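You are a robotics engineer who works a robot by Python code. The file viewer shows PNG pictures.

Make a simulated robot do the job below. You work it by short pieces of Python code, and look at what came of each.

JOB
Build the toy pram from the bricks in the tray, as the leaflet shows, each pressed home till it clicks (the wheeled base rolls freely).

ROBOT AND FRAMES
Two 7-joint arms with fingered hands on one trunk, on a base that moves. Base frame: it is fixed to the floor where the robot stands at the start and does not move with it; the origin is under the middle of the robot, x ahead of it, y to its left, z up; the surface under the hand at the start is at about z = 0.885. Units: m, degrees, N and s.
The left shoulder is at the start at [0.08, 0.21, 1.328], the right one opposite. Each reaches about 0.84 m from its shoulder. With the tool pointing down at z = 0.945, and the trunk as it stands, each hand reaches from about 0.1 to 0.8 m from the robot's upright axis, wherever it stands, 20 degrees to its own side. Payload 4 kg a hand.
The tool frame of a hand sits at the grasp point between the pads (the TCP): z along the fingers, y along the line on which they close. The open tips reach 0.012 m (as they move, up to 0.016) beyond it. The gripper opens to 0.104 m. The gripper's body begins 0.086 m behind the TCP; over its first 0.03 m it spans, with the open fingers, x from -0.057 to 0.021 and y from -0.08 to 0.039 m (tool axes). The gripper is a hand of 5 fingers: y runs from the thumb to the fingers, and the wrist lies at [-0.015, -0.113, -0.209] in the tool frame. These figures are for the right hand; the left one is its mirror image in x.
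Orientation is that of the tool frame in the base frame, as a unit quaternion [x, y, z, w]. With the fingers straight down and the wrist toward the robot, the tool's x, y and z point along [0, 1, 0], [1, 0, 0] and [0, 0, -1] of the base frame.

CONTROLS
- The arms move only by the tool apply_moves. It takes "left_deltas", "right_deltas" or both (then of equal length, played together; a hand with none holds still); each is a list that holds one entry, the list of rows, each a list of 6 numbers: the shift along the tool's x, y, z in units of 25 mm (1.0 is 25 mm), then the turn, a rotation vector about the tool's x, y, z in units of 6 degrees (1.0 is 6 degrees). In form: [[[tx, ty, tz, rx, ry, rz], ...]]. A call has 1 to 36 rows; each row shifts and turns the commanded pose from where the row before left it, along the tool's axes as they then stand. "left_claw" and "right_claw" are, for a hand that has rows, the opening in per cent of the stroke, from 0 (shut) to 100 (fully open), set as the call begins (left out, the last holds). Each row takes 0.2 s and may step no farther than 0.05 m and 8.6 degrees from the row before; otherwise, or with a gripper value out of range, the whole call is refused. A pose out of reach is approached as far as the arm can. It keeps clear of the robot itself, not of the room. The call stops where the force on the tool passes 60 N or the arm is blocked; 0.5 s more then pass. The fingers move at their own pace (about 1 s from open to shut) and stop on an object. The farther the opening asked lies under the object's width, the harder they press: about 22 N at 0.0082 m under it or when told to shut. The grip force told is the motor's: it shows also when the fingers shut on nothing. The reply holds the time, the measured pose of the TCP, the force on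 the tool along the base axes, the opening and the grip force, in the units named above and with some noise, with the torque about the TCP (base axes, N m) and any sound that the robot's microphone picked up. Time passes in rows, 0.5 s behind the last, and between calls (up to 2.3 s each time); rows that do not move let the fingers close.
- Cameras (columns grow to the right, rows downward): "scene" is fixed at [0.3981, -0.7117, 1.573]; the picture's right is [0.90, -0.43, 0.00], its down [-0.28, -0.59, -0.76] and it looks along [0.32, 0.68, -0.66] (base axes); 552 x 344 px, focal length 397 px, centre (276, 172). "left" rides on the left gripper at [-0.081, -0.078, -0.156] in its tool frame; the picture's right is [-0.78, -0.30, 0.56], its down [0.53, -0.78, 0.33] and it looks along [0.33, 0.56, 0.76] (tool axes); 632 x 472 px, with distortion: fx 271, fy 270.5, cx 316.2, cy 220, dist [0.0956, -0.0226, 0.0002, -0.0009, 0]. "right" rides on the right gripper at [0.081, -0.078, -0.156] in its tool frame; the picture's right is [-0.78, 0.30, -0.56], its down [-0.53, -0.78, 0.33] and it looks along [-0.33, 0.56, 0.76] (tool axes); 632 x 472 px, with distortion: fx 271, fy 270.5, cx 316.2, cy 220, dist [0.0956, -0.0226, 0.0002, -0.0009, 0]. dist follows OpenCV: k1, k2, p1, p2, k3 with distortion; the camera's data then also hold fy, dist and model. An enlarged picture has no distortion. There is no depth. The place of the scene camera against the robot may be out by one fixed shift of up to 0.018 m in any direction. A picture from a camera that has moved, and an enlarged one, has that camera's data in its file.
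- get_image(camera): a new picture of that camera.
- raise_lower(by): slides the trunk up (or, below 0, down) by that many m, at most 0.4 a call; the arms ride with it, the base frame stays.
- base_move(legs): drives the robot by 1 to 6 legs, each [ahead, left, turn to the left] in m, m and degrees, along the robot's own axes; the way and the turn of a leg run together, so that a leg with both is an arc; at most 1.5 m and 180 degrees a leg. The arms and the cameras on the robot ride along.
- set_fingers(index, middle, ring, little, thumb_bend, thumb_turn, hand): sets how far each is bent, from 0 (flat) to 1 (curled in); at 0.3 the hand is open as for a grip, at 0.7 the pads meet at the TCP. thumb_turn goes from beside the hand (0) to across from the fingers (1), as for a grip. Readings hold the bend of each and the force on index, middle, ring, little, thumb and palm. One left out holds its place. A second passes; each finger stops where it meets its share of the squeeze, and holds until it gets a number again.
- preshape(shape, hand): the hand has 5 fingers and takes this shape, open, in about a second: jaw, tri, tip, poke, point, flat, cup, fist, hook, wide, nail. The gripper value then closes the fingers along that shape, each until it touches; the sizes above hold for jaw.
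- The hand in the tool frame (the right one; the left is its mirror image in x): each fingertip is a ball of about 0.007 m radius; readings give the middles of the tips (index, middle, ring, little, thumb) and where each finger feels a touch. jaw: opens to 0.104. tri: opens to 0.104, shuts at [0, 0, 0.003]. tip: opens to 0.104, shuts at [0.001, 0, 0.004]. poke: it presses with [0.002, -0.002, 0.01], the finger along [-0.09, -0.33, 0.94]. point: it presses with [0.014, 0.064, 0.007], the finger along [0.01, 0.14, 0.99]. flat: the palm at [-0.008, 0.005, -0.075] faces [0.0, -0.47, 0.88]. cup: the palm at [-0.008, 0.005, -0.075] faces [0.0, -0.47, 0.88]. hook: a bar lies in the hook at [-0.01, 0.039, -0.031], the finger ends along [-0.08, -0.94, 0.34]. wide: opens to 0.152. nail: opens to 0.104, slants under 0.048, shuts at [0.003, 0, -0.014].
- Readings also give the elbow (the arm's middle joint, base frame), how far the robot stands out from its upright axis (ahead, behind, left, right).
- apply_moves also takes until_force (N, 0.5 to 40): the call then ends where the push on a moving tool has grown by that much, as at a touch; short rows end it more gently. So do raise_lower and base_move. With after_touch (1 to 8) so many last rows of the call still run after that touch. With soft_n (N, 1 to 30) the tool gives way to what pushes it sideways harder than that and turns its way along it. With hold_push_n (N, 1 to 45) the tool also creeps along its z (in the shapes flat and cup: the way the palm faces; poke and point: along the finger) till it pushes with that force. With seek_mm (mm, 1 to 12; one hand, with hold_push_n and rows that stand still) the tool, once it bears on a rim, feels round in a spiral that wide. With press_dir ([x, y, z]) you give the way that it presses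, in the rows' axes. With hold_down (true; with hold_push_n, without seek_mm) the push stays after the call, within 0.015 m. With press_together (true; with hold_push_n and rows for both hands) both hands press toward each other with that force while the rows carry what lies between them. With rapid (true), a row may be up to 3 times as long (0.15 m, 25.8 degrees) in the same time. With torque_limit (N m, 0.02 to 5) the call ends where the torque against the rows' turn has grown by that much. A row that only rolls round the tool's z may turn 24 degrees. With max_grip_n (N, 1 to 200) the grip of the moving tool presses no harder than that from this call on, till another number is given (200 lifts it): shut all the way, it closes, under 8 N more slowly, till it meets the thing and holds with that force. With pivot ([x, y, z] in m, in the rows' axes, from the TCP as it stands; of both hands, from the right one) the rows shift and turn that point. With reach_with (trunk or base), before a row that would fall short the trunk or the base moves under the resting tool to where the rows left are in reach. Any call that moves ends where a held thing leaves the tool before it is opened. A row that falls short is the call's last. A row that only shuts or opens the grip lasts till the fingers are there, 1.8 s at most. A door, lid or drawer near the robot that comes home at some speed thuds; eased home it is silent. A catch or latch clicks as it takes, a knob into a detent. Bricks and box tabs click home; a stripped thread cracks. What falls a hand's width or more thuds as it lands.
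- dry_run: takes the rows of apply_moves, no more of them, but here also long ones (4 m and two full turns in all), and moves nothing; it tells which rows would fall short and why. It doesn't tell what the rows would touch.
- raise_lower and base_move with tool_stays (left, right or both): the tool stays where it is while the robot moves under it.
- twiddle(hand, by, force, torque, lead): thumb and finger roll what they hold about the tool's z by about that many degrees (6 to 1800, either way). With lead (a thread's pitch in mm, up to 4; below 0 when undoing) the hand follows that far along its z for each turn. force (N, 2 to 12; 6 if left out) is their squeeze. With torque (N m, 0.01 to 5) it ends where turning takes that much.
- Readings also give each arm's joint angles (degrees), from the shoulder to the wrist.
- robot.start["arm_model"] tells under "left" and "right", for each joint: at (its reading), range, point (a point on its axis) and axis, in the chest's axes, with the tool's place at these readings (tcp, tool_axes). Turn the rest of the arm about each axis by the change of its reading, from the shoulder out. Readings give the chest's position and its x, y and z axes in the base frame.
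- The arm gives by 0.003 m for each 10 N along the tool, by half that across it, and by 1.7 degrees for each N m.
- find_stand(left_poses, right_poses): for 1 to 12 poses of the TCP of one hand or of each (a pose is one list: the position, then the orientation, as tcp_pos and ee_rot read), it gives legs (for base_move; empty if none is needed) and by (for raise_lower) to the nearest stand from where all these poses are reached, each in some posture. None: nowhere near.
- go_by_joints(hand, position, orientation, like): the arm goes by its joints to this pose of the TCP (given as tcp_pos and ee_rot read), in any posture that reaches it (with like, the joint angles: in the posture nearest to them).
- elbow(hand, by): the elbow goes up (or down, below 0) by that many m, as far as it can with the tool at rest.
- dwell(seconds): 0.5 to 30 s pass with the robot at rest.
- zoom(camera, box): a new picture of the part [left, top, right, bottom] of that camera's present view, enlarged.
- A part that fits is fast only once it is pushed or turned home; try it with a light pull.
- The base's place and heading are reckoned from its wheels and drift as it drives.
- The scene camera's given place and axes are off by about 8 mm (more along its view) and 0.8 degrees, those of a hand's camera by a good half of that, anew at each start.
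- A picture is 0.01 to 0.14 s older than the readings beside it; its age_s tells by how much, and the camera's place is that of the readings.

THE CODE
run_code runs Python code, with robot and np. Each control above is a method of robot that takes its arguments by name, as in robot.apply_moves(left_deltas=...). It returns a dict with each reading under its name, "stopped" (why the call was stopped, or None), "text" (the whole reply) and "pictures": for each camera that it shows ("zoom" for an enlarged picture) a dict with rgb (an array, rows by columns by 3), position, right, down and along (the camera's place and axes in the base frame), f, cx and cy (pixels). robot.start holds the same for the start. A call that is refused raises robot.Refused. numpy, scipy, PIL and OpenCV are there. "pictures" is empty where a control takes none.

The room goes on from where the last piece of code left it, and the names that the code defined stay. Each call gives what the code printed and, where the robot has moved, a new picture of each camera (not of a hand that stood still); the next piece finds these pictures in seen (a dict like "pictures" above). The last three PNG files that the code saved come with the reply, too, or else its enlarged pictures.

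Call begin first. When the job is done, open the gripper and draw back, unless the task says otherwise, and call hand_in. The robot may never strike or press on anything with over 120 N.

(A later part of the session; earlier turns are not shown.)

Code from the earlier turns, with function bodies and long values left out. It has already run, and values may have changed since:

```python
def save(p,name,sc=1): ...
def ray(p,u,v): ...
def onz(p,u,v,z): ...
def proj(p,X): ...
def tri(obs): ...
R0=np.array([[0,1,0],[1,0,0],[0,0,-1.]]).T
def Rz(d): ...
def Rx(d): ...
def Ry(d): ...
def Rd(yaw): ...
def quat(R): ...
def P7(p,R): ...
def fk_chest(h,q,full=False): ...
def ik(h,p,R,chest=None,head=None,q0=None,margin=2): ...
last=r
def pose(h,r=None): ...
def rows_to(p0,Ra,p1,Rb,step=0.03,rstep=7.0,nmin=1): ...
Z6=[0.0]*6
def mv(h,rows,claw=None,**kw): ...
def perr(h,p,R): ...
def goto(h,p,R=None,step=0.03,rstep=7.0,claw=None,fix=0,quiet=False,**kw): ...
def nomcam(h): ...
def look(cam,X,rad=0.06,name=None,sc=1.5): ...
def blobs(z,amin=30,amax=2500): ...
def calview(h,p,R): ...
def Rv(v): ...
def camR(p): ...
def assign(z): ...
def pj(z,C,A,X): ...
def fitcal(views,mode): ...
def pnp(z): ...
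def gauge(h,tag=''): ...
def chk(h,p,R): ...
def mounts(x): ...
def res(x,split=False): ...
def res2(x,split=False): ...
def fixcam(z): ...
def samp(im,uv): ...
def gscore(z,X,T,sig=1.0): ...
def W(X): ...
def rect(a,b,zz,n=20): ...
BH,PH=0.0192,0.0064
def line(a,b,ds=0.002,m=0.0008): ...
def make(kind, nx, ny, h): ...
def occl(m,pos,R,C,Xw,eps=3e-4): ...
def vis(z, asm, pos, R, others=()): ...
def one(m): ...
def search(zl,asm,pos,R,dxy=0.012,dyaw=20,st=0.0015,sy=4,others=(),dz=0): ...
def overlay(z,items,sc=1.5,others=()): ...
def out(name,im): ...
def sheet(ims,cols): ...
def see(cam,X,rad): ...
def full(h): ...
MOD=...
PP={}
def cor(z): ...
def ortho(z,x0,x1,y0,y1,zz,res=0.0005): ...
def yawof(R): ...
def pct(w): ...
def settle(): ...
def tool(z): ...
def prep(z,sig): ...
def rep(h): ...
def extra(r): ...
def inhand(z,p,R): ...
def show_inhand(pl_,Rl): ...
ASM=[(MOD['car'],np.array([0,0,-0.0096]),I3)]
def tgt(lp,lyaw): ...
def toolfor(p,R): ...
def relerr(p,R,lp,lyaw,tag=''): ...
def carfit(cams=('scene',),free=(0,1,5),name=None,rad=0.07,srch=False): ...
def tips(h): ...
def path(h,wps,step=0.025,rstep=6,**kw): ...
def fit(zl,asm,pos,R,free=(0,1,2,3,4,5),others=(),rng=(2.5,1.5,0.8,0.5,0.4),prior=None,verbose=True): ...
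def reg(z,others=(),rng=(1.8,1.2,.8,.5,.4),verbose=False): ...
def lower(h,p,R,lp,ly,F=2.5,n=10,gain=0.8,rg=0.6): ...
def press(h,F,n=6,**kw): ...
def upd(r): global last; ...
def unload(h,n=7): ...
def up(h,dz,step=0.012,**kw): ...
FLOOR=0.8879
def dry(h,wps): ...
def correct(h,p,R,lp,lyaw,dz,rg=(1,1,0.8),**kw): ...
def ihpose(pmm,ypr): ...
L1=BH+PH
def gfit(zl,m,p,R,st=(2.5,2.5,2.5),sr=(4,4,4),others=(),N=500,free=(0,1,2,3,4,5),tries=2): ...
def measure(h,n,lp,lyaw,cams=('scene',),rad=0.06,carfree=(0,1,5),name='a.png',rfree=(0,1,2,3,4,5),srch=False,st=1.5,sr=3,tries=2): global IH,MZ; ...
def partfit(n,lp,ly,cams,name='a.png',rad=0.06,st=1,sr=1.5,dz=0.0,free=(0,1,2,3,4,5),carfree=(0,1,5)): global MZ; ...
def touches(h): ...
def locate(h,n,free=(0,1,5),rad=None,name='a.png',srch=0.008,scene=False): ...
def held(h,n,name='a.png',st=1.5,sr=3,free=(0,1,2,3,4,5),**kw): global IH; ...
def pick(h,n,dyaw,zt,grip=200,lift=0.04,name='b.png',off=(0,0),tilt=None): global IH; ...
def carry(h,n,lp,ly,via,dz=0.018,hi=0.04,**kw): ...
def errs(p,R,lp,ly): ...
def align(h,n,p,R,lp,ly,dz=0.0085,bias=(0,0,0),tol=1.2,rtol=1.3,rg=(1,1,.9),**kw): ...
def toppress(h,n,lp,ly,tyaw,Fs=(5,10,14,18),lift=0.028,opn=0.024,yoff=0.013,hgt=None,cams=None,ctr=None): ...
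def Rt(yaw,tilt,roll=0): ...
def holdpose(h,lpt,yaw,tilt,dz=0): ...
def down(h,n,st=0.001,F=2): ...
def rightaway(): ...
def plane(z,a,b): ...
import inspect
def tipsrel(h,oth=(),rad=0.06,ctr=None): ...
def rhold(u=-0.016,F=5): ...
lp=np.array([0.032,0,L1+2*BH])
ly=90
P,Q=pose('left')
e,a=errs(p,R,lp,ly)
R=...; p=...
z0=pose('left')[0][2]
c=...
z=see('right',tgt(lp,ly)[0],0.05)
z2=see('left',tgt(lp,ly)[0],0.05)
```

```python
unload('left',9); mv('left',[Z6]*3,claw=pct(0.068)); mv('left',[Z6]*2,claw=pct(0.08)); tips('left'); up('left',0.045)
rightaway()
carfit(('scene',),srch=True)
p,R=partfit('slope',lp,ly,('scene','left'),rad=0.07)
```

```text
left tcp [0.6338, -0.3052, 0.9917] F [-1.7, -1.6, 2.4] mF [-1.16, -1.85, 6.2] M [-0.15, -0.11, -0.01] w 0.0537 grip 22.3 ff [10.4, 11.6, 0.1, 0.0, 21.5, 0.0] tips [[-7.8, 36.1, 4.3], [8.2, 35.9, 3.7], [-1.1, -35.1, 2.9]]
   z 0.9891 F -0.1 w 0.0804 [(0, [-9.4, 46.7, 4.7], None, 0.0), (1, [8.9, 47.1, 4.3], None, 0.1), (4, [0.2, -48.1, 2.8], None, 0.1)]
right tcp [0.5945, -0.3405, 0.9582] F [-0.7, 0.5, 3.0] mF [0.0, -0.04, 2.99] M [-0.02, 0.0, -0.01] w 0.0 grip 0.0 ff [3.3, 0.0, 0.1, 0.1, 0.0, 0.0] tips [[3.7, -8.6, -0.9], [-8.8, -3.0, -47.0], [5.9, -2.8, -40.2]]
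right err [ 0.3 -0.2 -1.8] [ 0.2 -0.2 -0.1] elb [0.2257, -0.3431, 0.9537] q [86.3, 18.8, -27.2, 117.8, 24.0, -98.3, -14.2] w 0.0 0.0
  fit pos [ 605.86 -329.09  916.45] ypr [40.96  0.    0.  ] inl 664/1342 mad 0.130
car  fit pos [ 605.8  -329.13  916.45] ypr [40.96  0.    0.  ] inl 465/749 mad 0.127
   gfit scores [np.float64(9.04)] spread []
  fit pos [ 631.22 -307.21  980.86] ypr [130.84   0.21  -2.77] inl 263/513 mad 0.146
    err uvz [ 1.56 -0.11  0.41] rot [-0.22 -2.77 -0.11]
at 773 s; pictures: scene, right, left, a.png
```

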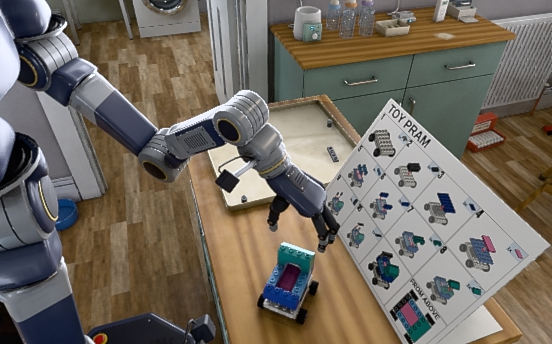

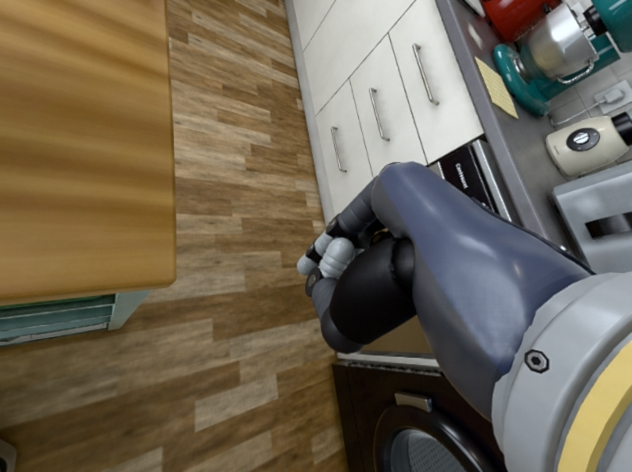

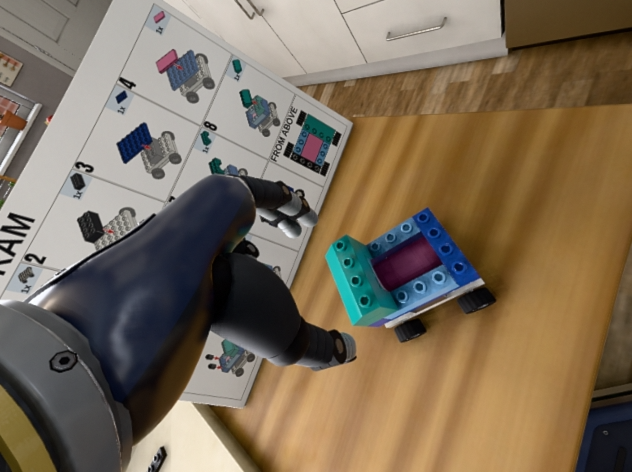

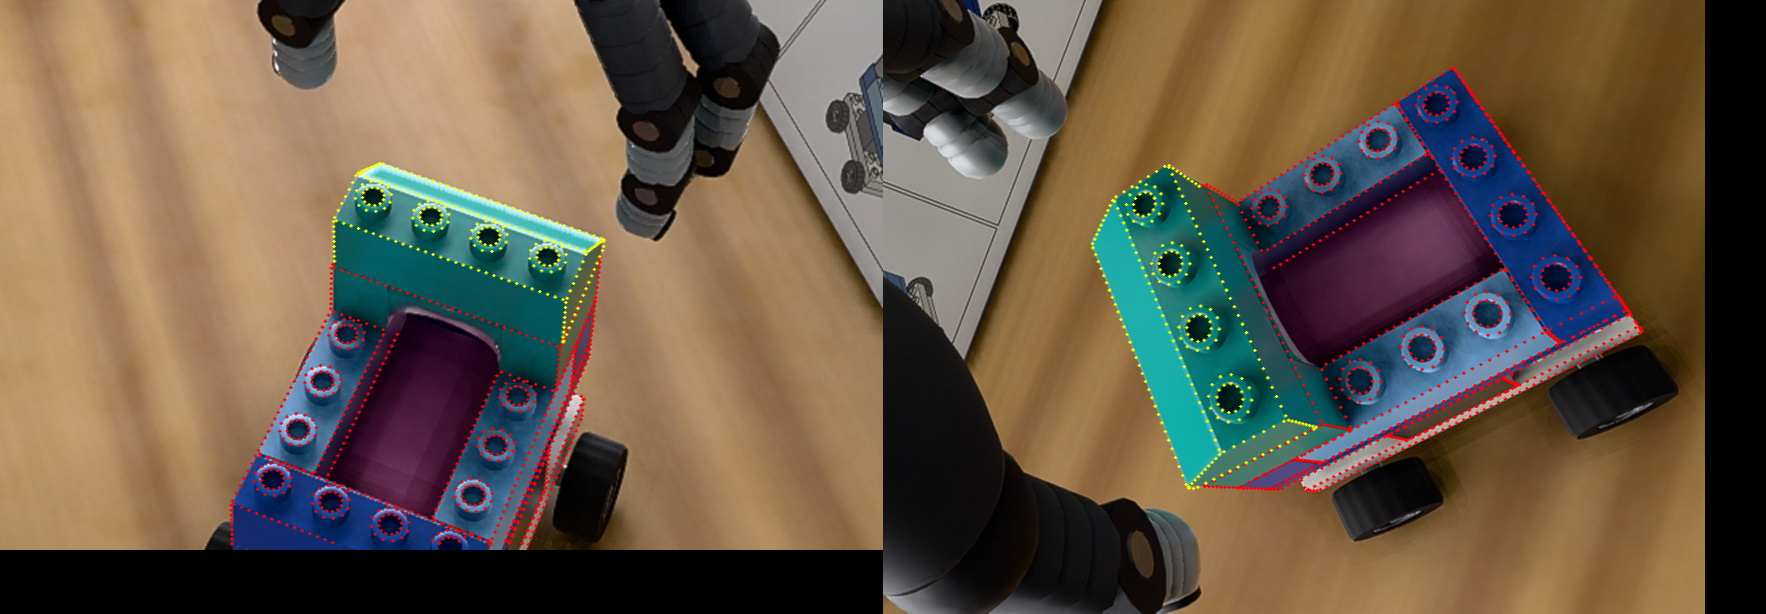

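```python
m=MOD['slope']; X=m['X']; keep=~((X[:,1]<-0.0005)&(X[:,2]>0.0005)); m['X']=X[keep]; m['T']=m['T'][keep]; print(keep.sum(),len(keep))
p,R=partfit('slope',lp,ly,('scene','left'),rad=0.07,name='b.png')
ASM.append((MOD['slope'],lp.copy(),Rz(90)))
pa,Ra=PP['r2']
path('left',[([0.64,-0.2,1.05],Rd(-45))]); upd(robot.preshape(shape='tip',hand='left')); mv('left',[Z6]*4,claw=pct(0.034))
path('left',[([0.63,-0.1,1.02],Rd(-20)),(np.r_[pa[:2],0.955],Rd(-6))])
p,R=locate('left','r2',scene=True); tips('left')
```

```text
282 337
car  fit pos [ 605.85 -329.12  916.45] ypr [40.98  0.    0.  ] inl 480/749 mad 0.126
   gfit scores [np.float64(9.29)] spread []
  fit pos [ 630.27 -307.89  979.91] ypr [131.05  -0.14   0.65] inl 256/410 mad 0.115
    err uvz [ 0.36  0.02 -0.54] rot [0.14 0.65 0.07]
left err [ 0.3 -0.2 -1.3] [-0.3  0.  -0.1] elb [0.4683, 0.0492, 1.0216] q [-24.8, 45.1, -14.7, 95.5, 9.8, -101.5, 6.9] w 0.0805 0.0
left err [-0.6 -1.7  2.4] [ 0.2 -0.   0.1] elb [0.362, 0.1221, 0.9549] q [-18.1, 17.1, -15.3, 114.9, -16.6, -99.9, 28.4] w 0.0323 0.0
  fit pos [627.17 -51.05 887.9 ] ypr [0. 0. 0.] inl 92/195 mad 0.168
   moved by [ 0.9  1.1 -1.3]
  in hand mm [ 1.87  0.68 67.86] ypr [ 5.94  0.05 -0.09]
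   z 0.9554 F -0.1 w 0.0323 [(0, [0.2, 23.9, 4.2], None, 0.0), (1, [9.6, -4.0, -47.1], None, 0.0), (4, [-0.3, -24.7, 2.5], None, 0.1)]
at 781 s; pictures: scene, left, b.png, a.png
```

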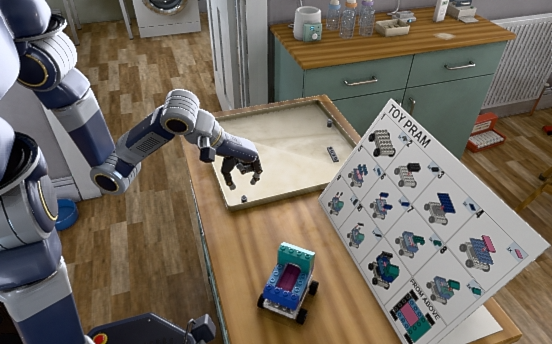

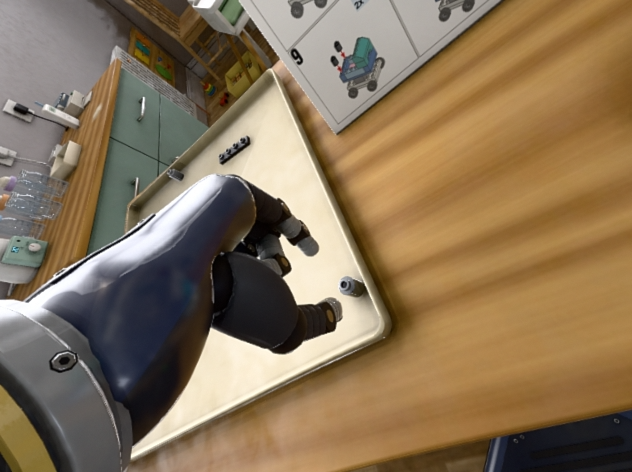

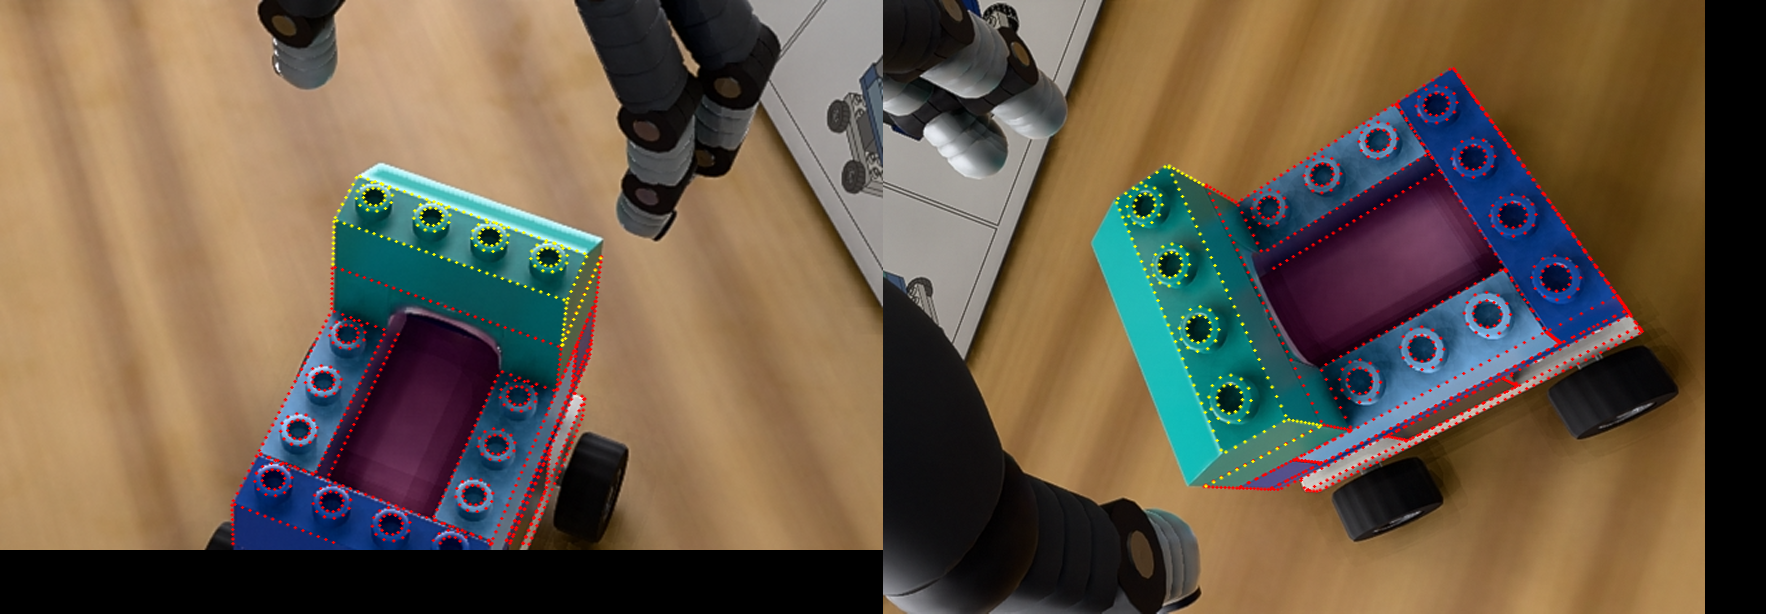

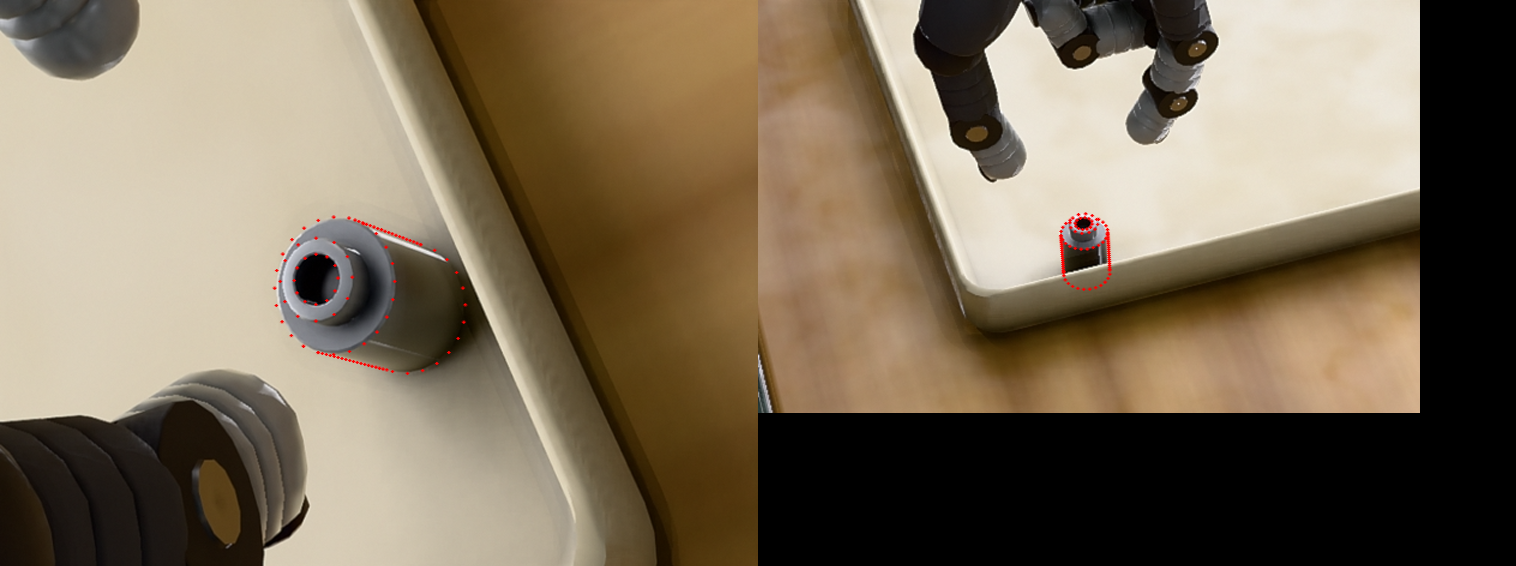

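```python
import copy
m=MOD['r2']; X=m['X']; print(np.unique(np.c_[np.hypot(X[:,0],X[:,1]),X[:,2]].round(4),axis=0)*1000, m['cyl'], m['boxes'])
z=see('left',PP['r2'][0]+[0,0,0.012],0.02)
def rmod(r):
    mm=copy.deepcopy(MOD['r2']); X=mm['X']; rr=np.hypot(X[:,0],X[:,1]); k=rr>0.007; X[k,:2]*=(r/rr[k])[:,None]
    mm['cyl']=[tuple(r if (isinstance(a,float) and 0.0073<a<0.0081) else a for a in c) if isinstance(c,(tuple,list)) else c for c in mm['cyl']]
    return mm
for r in (0.0073,0.0075,0.0076,0.0077,0.0079):
    print(r,end=''); fit([z],one(rmod(r)),*PP['r2'],free=(0,1),rng=(1,.6,.4))
out('a.png',overlay(z,[(one(rmod(0.0076)),*PP['r2'])],1.5))
```

```text
[[ 2.8 23.5]
 [ 4.7 23.5]
 [ 7.9  0. ]
 [ 7.9 19.2]] [(0, 0, 0.0079, 0, 0.0192), (0, 0, 0.0047, 0.0192, 0.0235)] []
0.0073  fit pos [627.16 -51.2  887.9 ] ypr [0. 0. 0.] inl 62/99 mad 0.124
0.0075  fit pos [627.15 -51.18 887.9 ] ypr [0. 0. 0.] inl 71/99 mad 0.109
0.0076  fit pos [627.08 -51.23 887.9 ] ypr [0. 0. 0.] inl 68/99 mad 0.124
0.0077  fit pos [627.02 -51.23 887.9 ] ypr [0. 0. 0.] inl 67/99 mad 0.134
0.0079  fit pos [627.17 -51.2  887.9 ] ypr [0. 0. 0.] inl 65/99 mad 0.091
at 781 s; pictures: a.png
```

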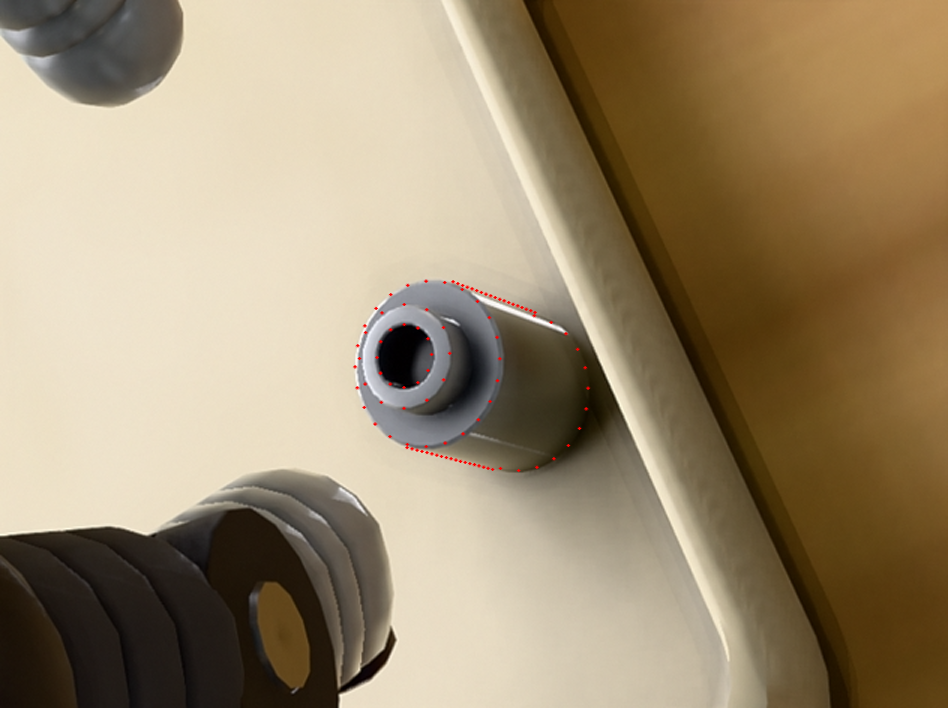

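```python
src=inspect.getsource(vis).replace('0.0079','0.0076'); exec(src,globals())
mm=rmod(0.0076); Xs=[];Ts=[]
for r,zz,n in ((0.0029,0.0235,24),(0.0047,0.0235,36),(0.0076,0.0192,56),(0.0076,0.0,56)):
    t=np.linspace(0,2*np.pi,n,endpoint=False); Xs.append(np.c_[r*np.cos(t),r*np.sin(t),t*0+zz]); Ts.append(np.c_[-np.sin(t),np.cos(t),t*0])
mm['X']=np.concatenate(Xs); mm['T']=np.concatenate(Ts); MOD['r1']=MOD['r2']=mm
mv('left',[Z6]*3,claw=pct(0.027)); tips('left')
h='left'; n='r2'; Rg=Rd(-6); zt=0.018
def g(p): return np.r_[p[:2],FLOOR+zt]
p,R=PP[n]; goto(h,g(p)+[0,0,0.022],Rg,step=0.012,until_force=3,quiet=True); p,R=locate(h,n,srch=0.003,name=None)
z=see(h,p,0.05); Pt,Qt=tool(z); Pm,Qm=pose(h)
r=goto(h,g(p)+(Pm-Pt),Rg,step=0.006,until_force=3,quiet=True)
p,R=locate(h,n,srch=0.002,name='b.png',scene=True); tips(h)
```

```text
z 0.9553 F 0.9 w 0.0246 [(0, [0.2, 21.9, 3.7], None, 0.0), (1, [9.6, -4.0, -47.1], None, 0.0), (4, [0.2, -20.6, 2.6], None, 0.0)]
  fit pos [626.91 -50.87 887.9 ] ypr [0. 0. 0.] inl 163/184 mad 0.081
   moved by [-0.3  0.2  0. ]
  in hand mm [-1.53 -0.1  40.15] ypr [ 5.89  0.01 -0.11]
  fit pos [627.01 -50.74 887.9 ] ypr [0. 0. 0.] inl 223/355 mad 0.129
   moved by [0.1 0.1 0. ]
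  in hand mm [ 0.44  0.52 19.47] ypr [ 5.92  0.02 -0.06]
   z 0.9075 F 0.3 w 0.0246 [(0, [0.2, 21.9, 3.7], None, 0.0), (1, [9.6, -4.0, -47.1], None, 0.0), (4, [0.2, -20.6, 2.6], None, 0.0)]
at 786 s; pictures: scene, left, b.png
```

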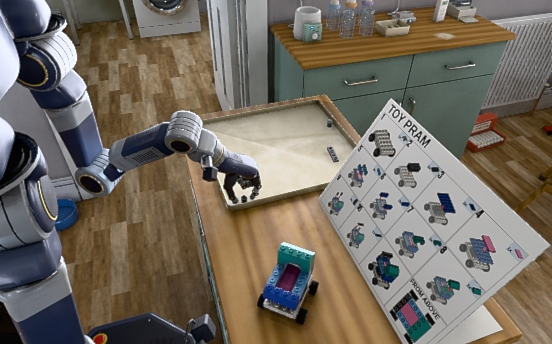

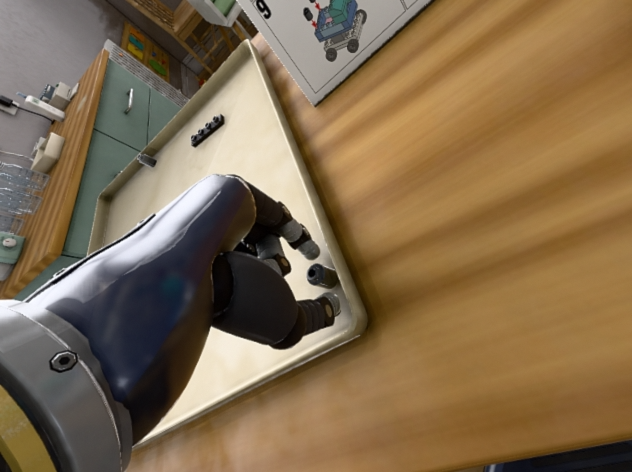

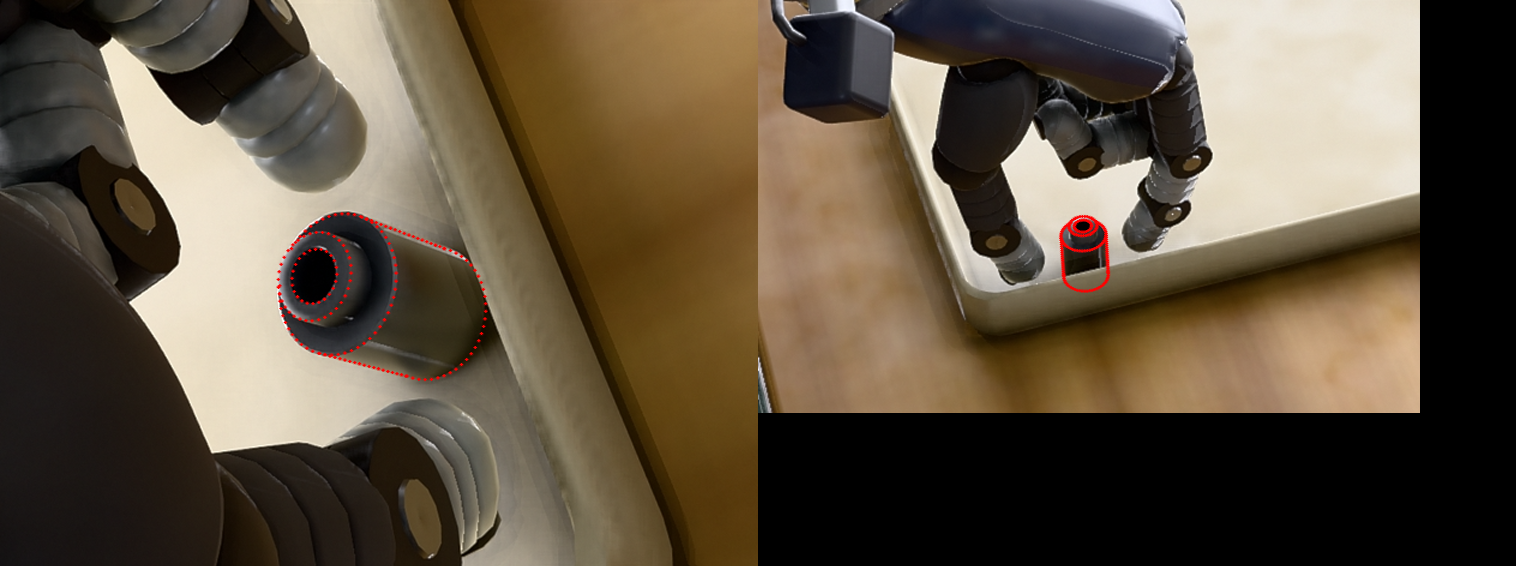

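```python
mv(h,[[0.4/25,0,1.7/25,0,0,0],Z6]); p,R=locate(h,n,srch=0.002,name=None)
z=see(h,p,0.05); IH=inhand(z,p,Rz(-6))
mv(h,[Z6]*6,claw=0,max_grip_n=5); tips(h); mv(h,[Z6]*4,claw=0,max_grip_n=14); tips(h)
up(h,0.04,step=0.008); held(h,n,name='b.png',free=(0,1,2,3,4),st=1,sr=3)
```

```text
fit pos [627.29 -50.77 887.9 ] ypr [0. 0. 0.] inl 136/178 mad 0.088
   moved by [ 0.3 -0.   0. ]
  in hand mm [-0.    0.05 17.03] ypr [ 5.92 -0.01 -0.07]
   z 0.906 F 1.1 w 0.0083 [(0, [-1.0, 12.4, 4.6], [0.3, -5.8, -0.6], 5.8), (1, [7.8, -2.7, -56.0], None, 0.1), (4, [-0.1, -14.0, 2.3], [0.0, 6.1, 0.2], 5.7)]
   z 0.906 F -0.3 w 0.0056 [(0, [-1.6, 11.4, 3.9], [1.5, -4.9, 0.6], 17.2), (1, [8.2, -1.9, -58.8], None, 0.1), (4, [9.1, -11.1, 1.0], [-1.2, 5.2, 1.1], 17.0)]
   gfit scores [np.float64(3.42), np.float64(1.99)] spread [np.float64(7.16)]
  fit pos [628.91 -39.83 925.26] ypr [-5.81  2.5   3.72] inl 87/178 mad 0.076
  in hand mm [11.76  1.37 19.16] ypr [0.09 2.5  3.61]
   z 0.9444 F 1.2 w 0.0038 [(0, [-2.4, 4.7, 2.4], [4.9, -1.7, -1.0], 19.8), (1, [8.2, -1.9, -58.8], None, 0.1), (4, [17.0, -9.2, -0.2], [-2.5, 3.9, 0.4], 19.7)]
at 792 s; pictures: scene, left, b.png
```

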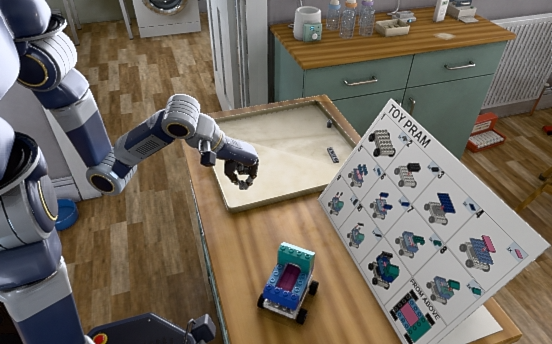

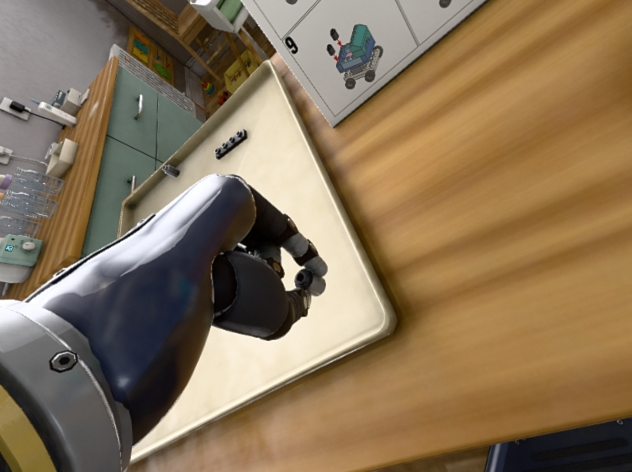

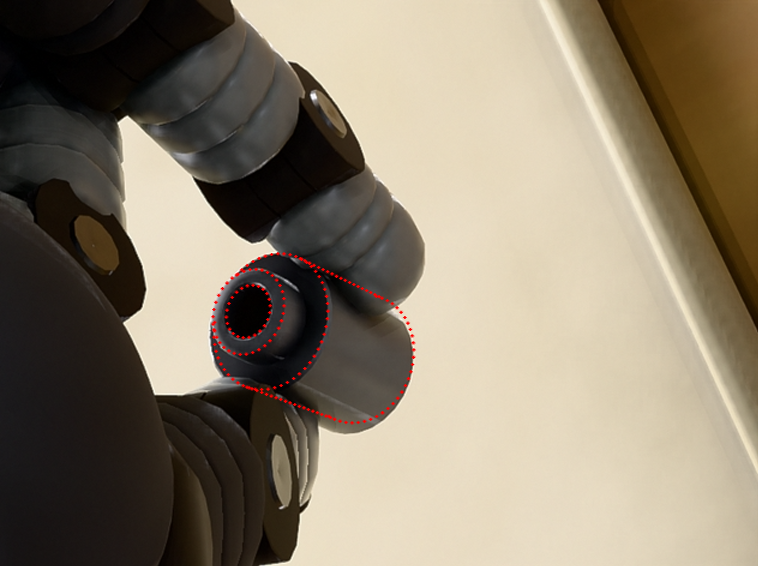

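```python
P,Q=pose(h); goto(h,P+[0.025,0.025,-0.0335],Q,step=0.012,until_force=3); tips(h)
for F in (10,7,5):
    mv(h,[Z6]*4,claw=0,max_grip_n=F); tips(h)
z=see(h,pose(h)[0]+[0,0.005,-0.008],0.03); z2=see('scene',pose(h)[0],0.03); out('b.png',sheet([overlay(z,[],1.2),overlay(z2,[],1.5)],2))
```

```text
left err mm [2.8 0.5 0.5] deg [-0.16  0.01  0.  ] F [0.3, 0.2, 0.6] elb [0.337, 0.1431, 0.9482] q [-13.1, 11.4, -12.1, 110.1, -13.9, -87.8, 24.0]
   z 0.9114 F 0.6 w 0.0038 [(0, [-2.4, 4.7, 2.4], [3.1, -1.8, 0.0], 18.7), (1, [8.2, -1.9, -58.8], None, 0.1), (4, [17.0, -9.2, -0.2], [-4.0, 3.9, -0.8], 18.6)]
   z 0.9117 F 0.2 w 0.005 [(0, [-2.4, 7.5, 4.1], [2.2, -2.4, 0.4], 11.8), (1, [8.2, -1.9, -58.8], None, 0.1), (4, [9.5, -12.7, 1.9], [-1.9, 4.6, 0.1], 11.6)]
   z 0.9117 F -0.4 w 0.005 [(0, [-2.3, 9.1, 4.2], [2.7, -4.1, -0.6], 8.4), (1, [8.2, -1.9, -58.8], None, 0.0), (4, [10.8, -13.0, 2.0], [-1.6, 4.3, -0.3], 8.2)]
   z 0.9117 F -0.1 w 0.0067 [(0, [-0.2, 10.1, 3.9], [1.0, -4.5, -0.1], 6.8), (1, [8.0, -2.1, -58.3], None, 0.1), (4, [7.2, -13.8, 3.0], [-1.3, 5.5, -0.2], 6.8)]
at 798 s; pictures: scene, left, b.png
```

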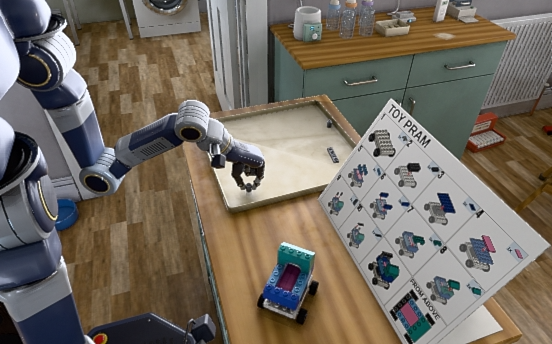

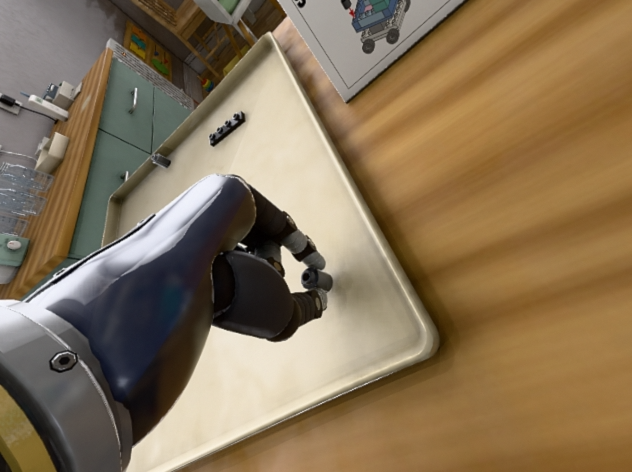

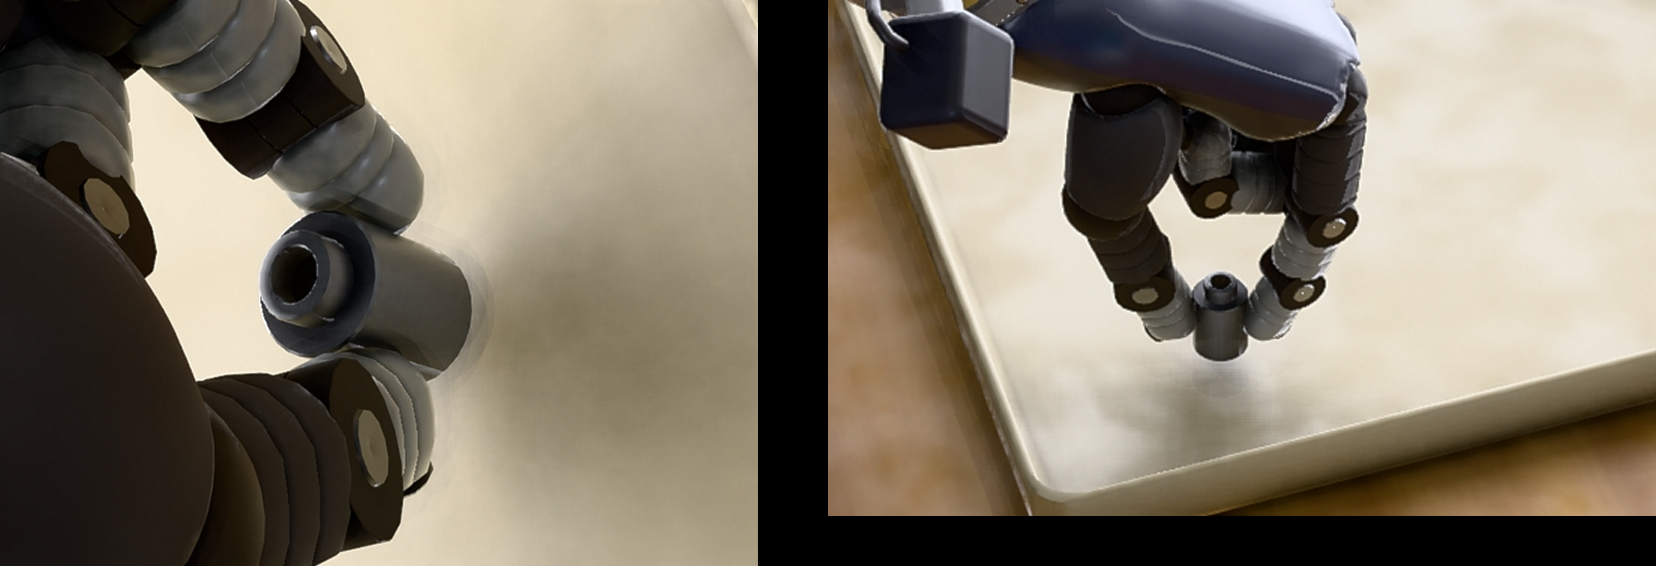

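```python
def postfit(h,p,R,cams=('scene',),st=2,sr=5,name='b.png',rad=0.03,regs=False):
    global IH
    settle(); m=MOD['r2']; zl=[see(h,p+[0,0,0.012],rad)]+[see(c,p+[0,0,0.012],rad) for c in cams]
    p,R=gfit(zl,m,p,R,(st,)*3,(sr,sr,0.01),free=(0,1,2,3,4)); IH=inhand(zl[0],p,R); show_inhand(*IH); tips(h)
    print('   axis',R[:,2].round(3),'above floor',round((p[2]-FLOOR)*1000,1))
    out(name,sheet([overlay(z,[(one(m),p,R)],1.2 if z['cam']!='scene' else 1.5) for z in zl],2)); return p,R
P,Q=pose(h); p,R=postfit(h,P+Q@[0.002,-0.001,0.0175],Rz(-6),sr=7)
```

```text
gfit scores [np.float64(8.92), np.float64(8.92)] spread [np.float64(0.01)]
  fit pos [651.47 -23.03 896.89] ypr [-5.99  0.8   1.14] inl 165/354 mad 0.119
  in hand mm [ 3.24 -2.24 14.25] ypr [-0.03  0.77  1.09]
   z 0.9117 F 0.2 w 0.0071 [(0, [-0.2, 10.1, 3.9], [1.7, -4.3, 0.5], 6.9), (1, [8.0, -2.1, -58.3], None, 0.0), (4, [7.2, -13.8, 3.0], [-1.1, 4.6, 0.1], 6.8)]
   axis [ 0.012 -0.021  1.   ] above floor 9.0
at 799 s; pictures: scene, b.png
```

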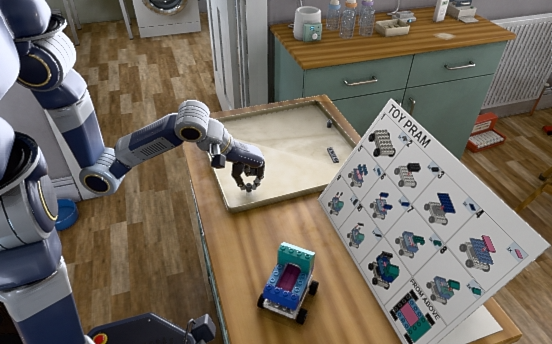

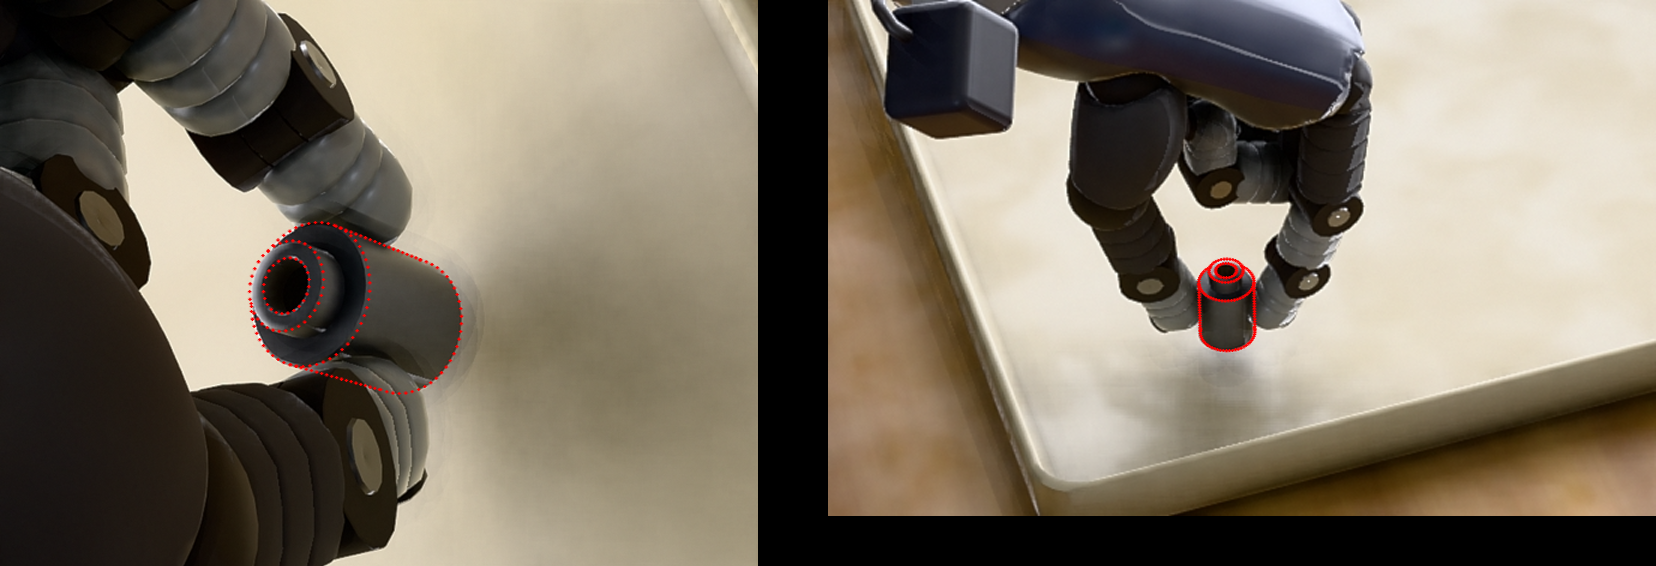

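```python
mv(h,[Z6]*3,claw=0,max_grip_n=3); tips(h)
down(h,11,F=1.5); tips(h); rep(h)
mv(h,[Z6]*3,claw=0,max_grip_n=1.5); tips(h)
mv(h,[Z6]*3,claw=pct(0.016)); tips(h); mv(h,[Z6]*3,claw=pct(0.027)); tips(h)
PP['r2']=(np.r_[p[:2],FLOOR],np.eye(3)); p,R=locate(h,n,srch=0.005,name='b.png',scene=True)
```

```text
z 0.9117 F 0.2 w 0.0066 [(0, [-0.7, 11.0, 4.3], [0.7, -4.8, 0.3], 4.8), (1, [7.9, -3.5, -53.6], None, 0.0), (4, [4.5, -15.0, 3.5], [-0.6, 5.8, -0.7], 4.7)]
STOPPED stopped in row 10 (left hand): the force on the tool changed by as much as was asked; the commanded pose now lies on the row's line, as far along as the tool got
   z 0.9049 F 0.1 w 0.0085 [(0, [-0.8, 11.7, 4.2], [1.6, -4.6, -0.4], 4.7), (1, [8.2, -3.3, -53.0], None, 0.1), (4, [4.7, -13.9, 2.9], [-1.4, 5.6, 0.5], 4.6)]
left tcp [0.6522, -0.0271, 0.9049] F [-1.4, 0.6, 0.1] mF None M [-0.01, 0.03, 0.05] w 0.0085 grip 2.8 ff [4.7, 0.1, 0.0, 0.0, 4.6, 0.0] tips [[-0.8, 11.7, 4.2], [8.2, -3.3, -53.0], [4.7, -13.9, 2.9]]
   z 0.9053 F 1.8 w 0.0062 [(0, [-1.4, 11.8, 4.9], [1.1, -4.7, -0.2], 3.8), (1, [7.9, -3.2, -50.8], None, 0.0), (4, [3.2, -15.1, 2.7], [0.4, 6.6, 0.3], 3.6)]
   z 0.9046 F 0.7 w 0.0166 [(0, [0.2, 16.2, 4.5], None, 0.0), (1, [8.3, -4.2, -47.6], None, 0.0), (4, [-0.1, -15.8, 3.8], None, 0.1)]
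   z 0.9047 F -0.4 w 0.0271 [(0, [0.1, 19.5, 3.4], None, 0.0), (1, [9.8, -2.6, -47.1], None, 0.0), (4, [-0.1, -20.9, 2.8], None, 0.1)]
  fit pos [652.64 -25.15 887.9 ] ypr [0. 0. 0.] inl 165/353 mad 0.152
   moved by [ 1.2 -2.1  0. ]
  in hand mm [ 1.81 -0.03 15.95] ypr [ 5.93  0.01 -0.1 ]
at 806 s; pictures: scene, left, b.png
```

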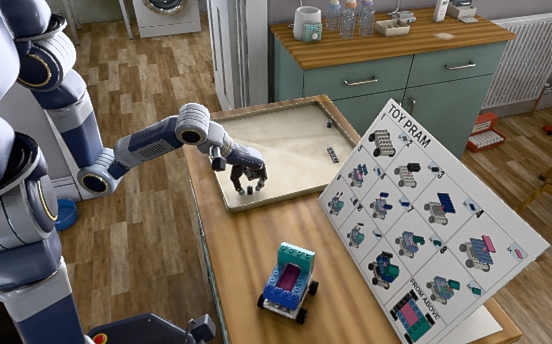

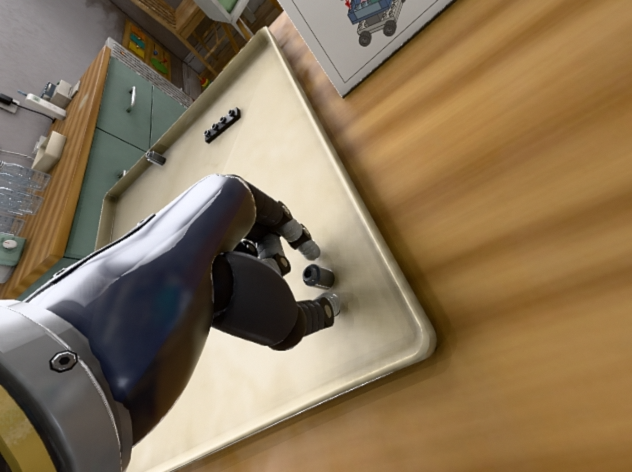

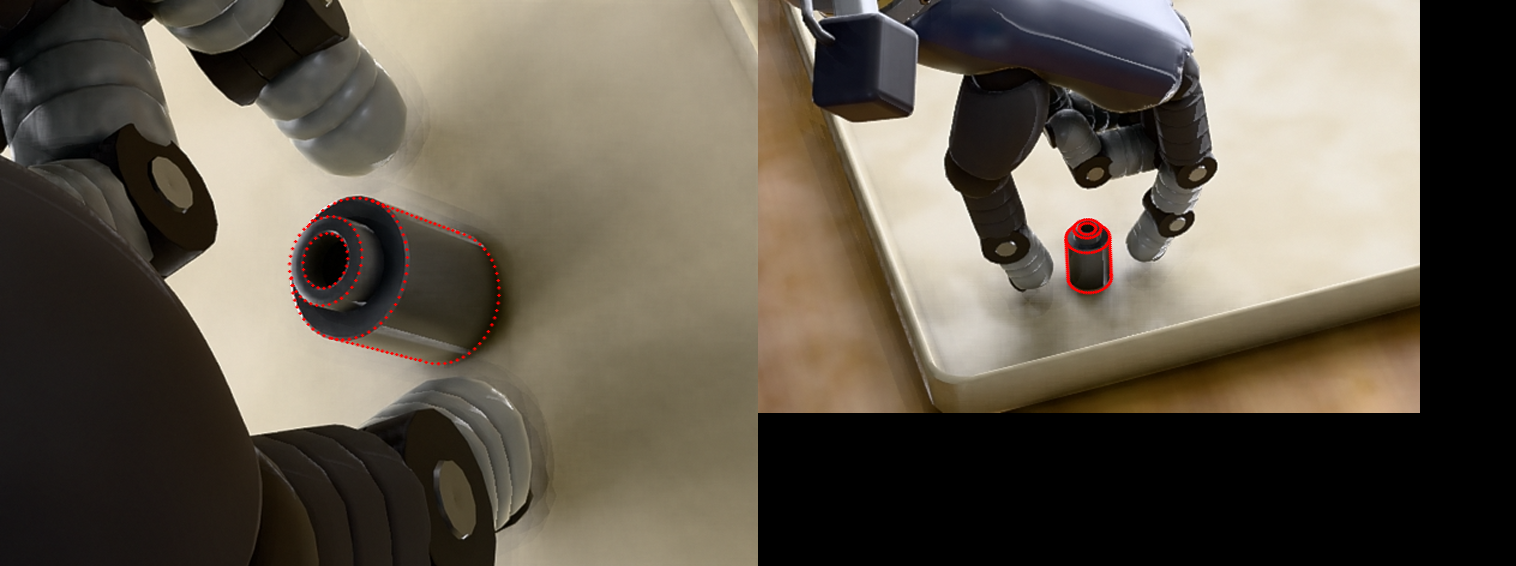

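```python
def centre_post(h,n,want=(-0.0006,0,0.0183),k=3):
    global IH
    for i in range(k):
        p,R=locate(h,n,srch=0.002,name=None); z=see(h,p,0.05); IH=inhand(z,p,Rz(yawof(pose(h)[1]@R0.T))); d=IH[0]-np.array(want)
        if np.abs(d*[1,.7,.7]).max()<0.0005: return p,R
        if i<k-1: mv(h,[[float(x) for x in np.r_[d/0.025,0,0,0]],Z6])
    return p,R
p,R=centre_post(h,n)
mv(h,[Z6]*7,claw=0,max_grip_n=4.5); tips(h); mv(h,[Z6]*3); tips(h)
up(h,0.015,step=0.005); P,Q=pose(h); p,R=postfit(h,P+Q@IH[0],Q@IH[1],st=1.5,sr=3)
```

```text
fit pos [652.64 -25.2  887.9 ] ypr [0. 0. 0.] inl 139/178 mad 0.106
   moved by [-0. -0.  0.]
  in hand mm [ 1.76 -0.02 15.95] ypr [ 5.93  0.01 -0.1 ]
  fit pos [652.2  -24.31 887.9 ] ypr [0. 0. 0.] inl 138/180 mad 0.092
   moved by [-0.4  0.9  0. ]
  in hand mm [-0.8   0.57 18.55] ypr [ 5.9  -0.05 -0.13]
   z 0.9069 F 0.0 w 0.0126 [(0, [-1.1, 13.5, 3.9], [0.3, -5.1, -0.6], 4.2), (1, [9.6, -3.5, -56.3], None, 0.0), (4, [-0.2, -14.4, 2.9], [0.0, 6.5, 0.1], 4.2)]
   z 0.907 F 0.2 w 0.0127 [(0, [-1.1, 13.5, 3.9], [0.1, -5.4, -0.2], 4.5), (1, [9.6, -3.5, -56.3], None, 0.0), (4, [-0.8, -12.8, 2.1], [-0.3, 4.0, 0.8], 4.5)]
   gfit scores [np.float64(8.49), np.float64(8.49)] spread [np.float64(0.03)]
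  fit pos [651.86 -24.19 903.62] ypr [-5.97  4.27 -0.61] inl 147/351 mad 0.131
  in hand mm [-1.06 -0.9  18.37] ypr [-0.05  4.28 -0.73]
   z 0.9223 F 0.5 w 0.0133 [(0, [-1.1, 13.5, 3.9], [0.4, -6.3, -0.3], 4.1), (1, [9.6, -3.5, -56.3], None, 0.0), (4, [-0.8, -13.8, 2.6], [-0.5, 6.6, 0.7], 4.1)]
   axis [0.075 0.003 0.997] above floor 15.7
at 812 s; pictures: scene, left, b.png
```

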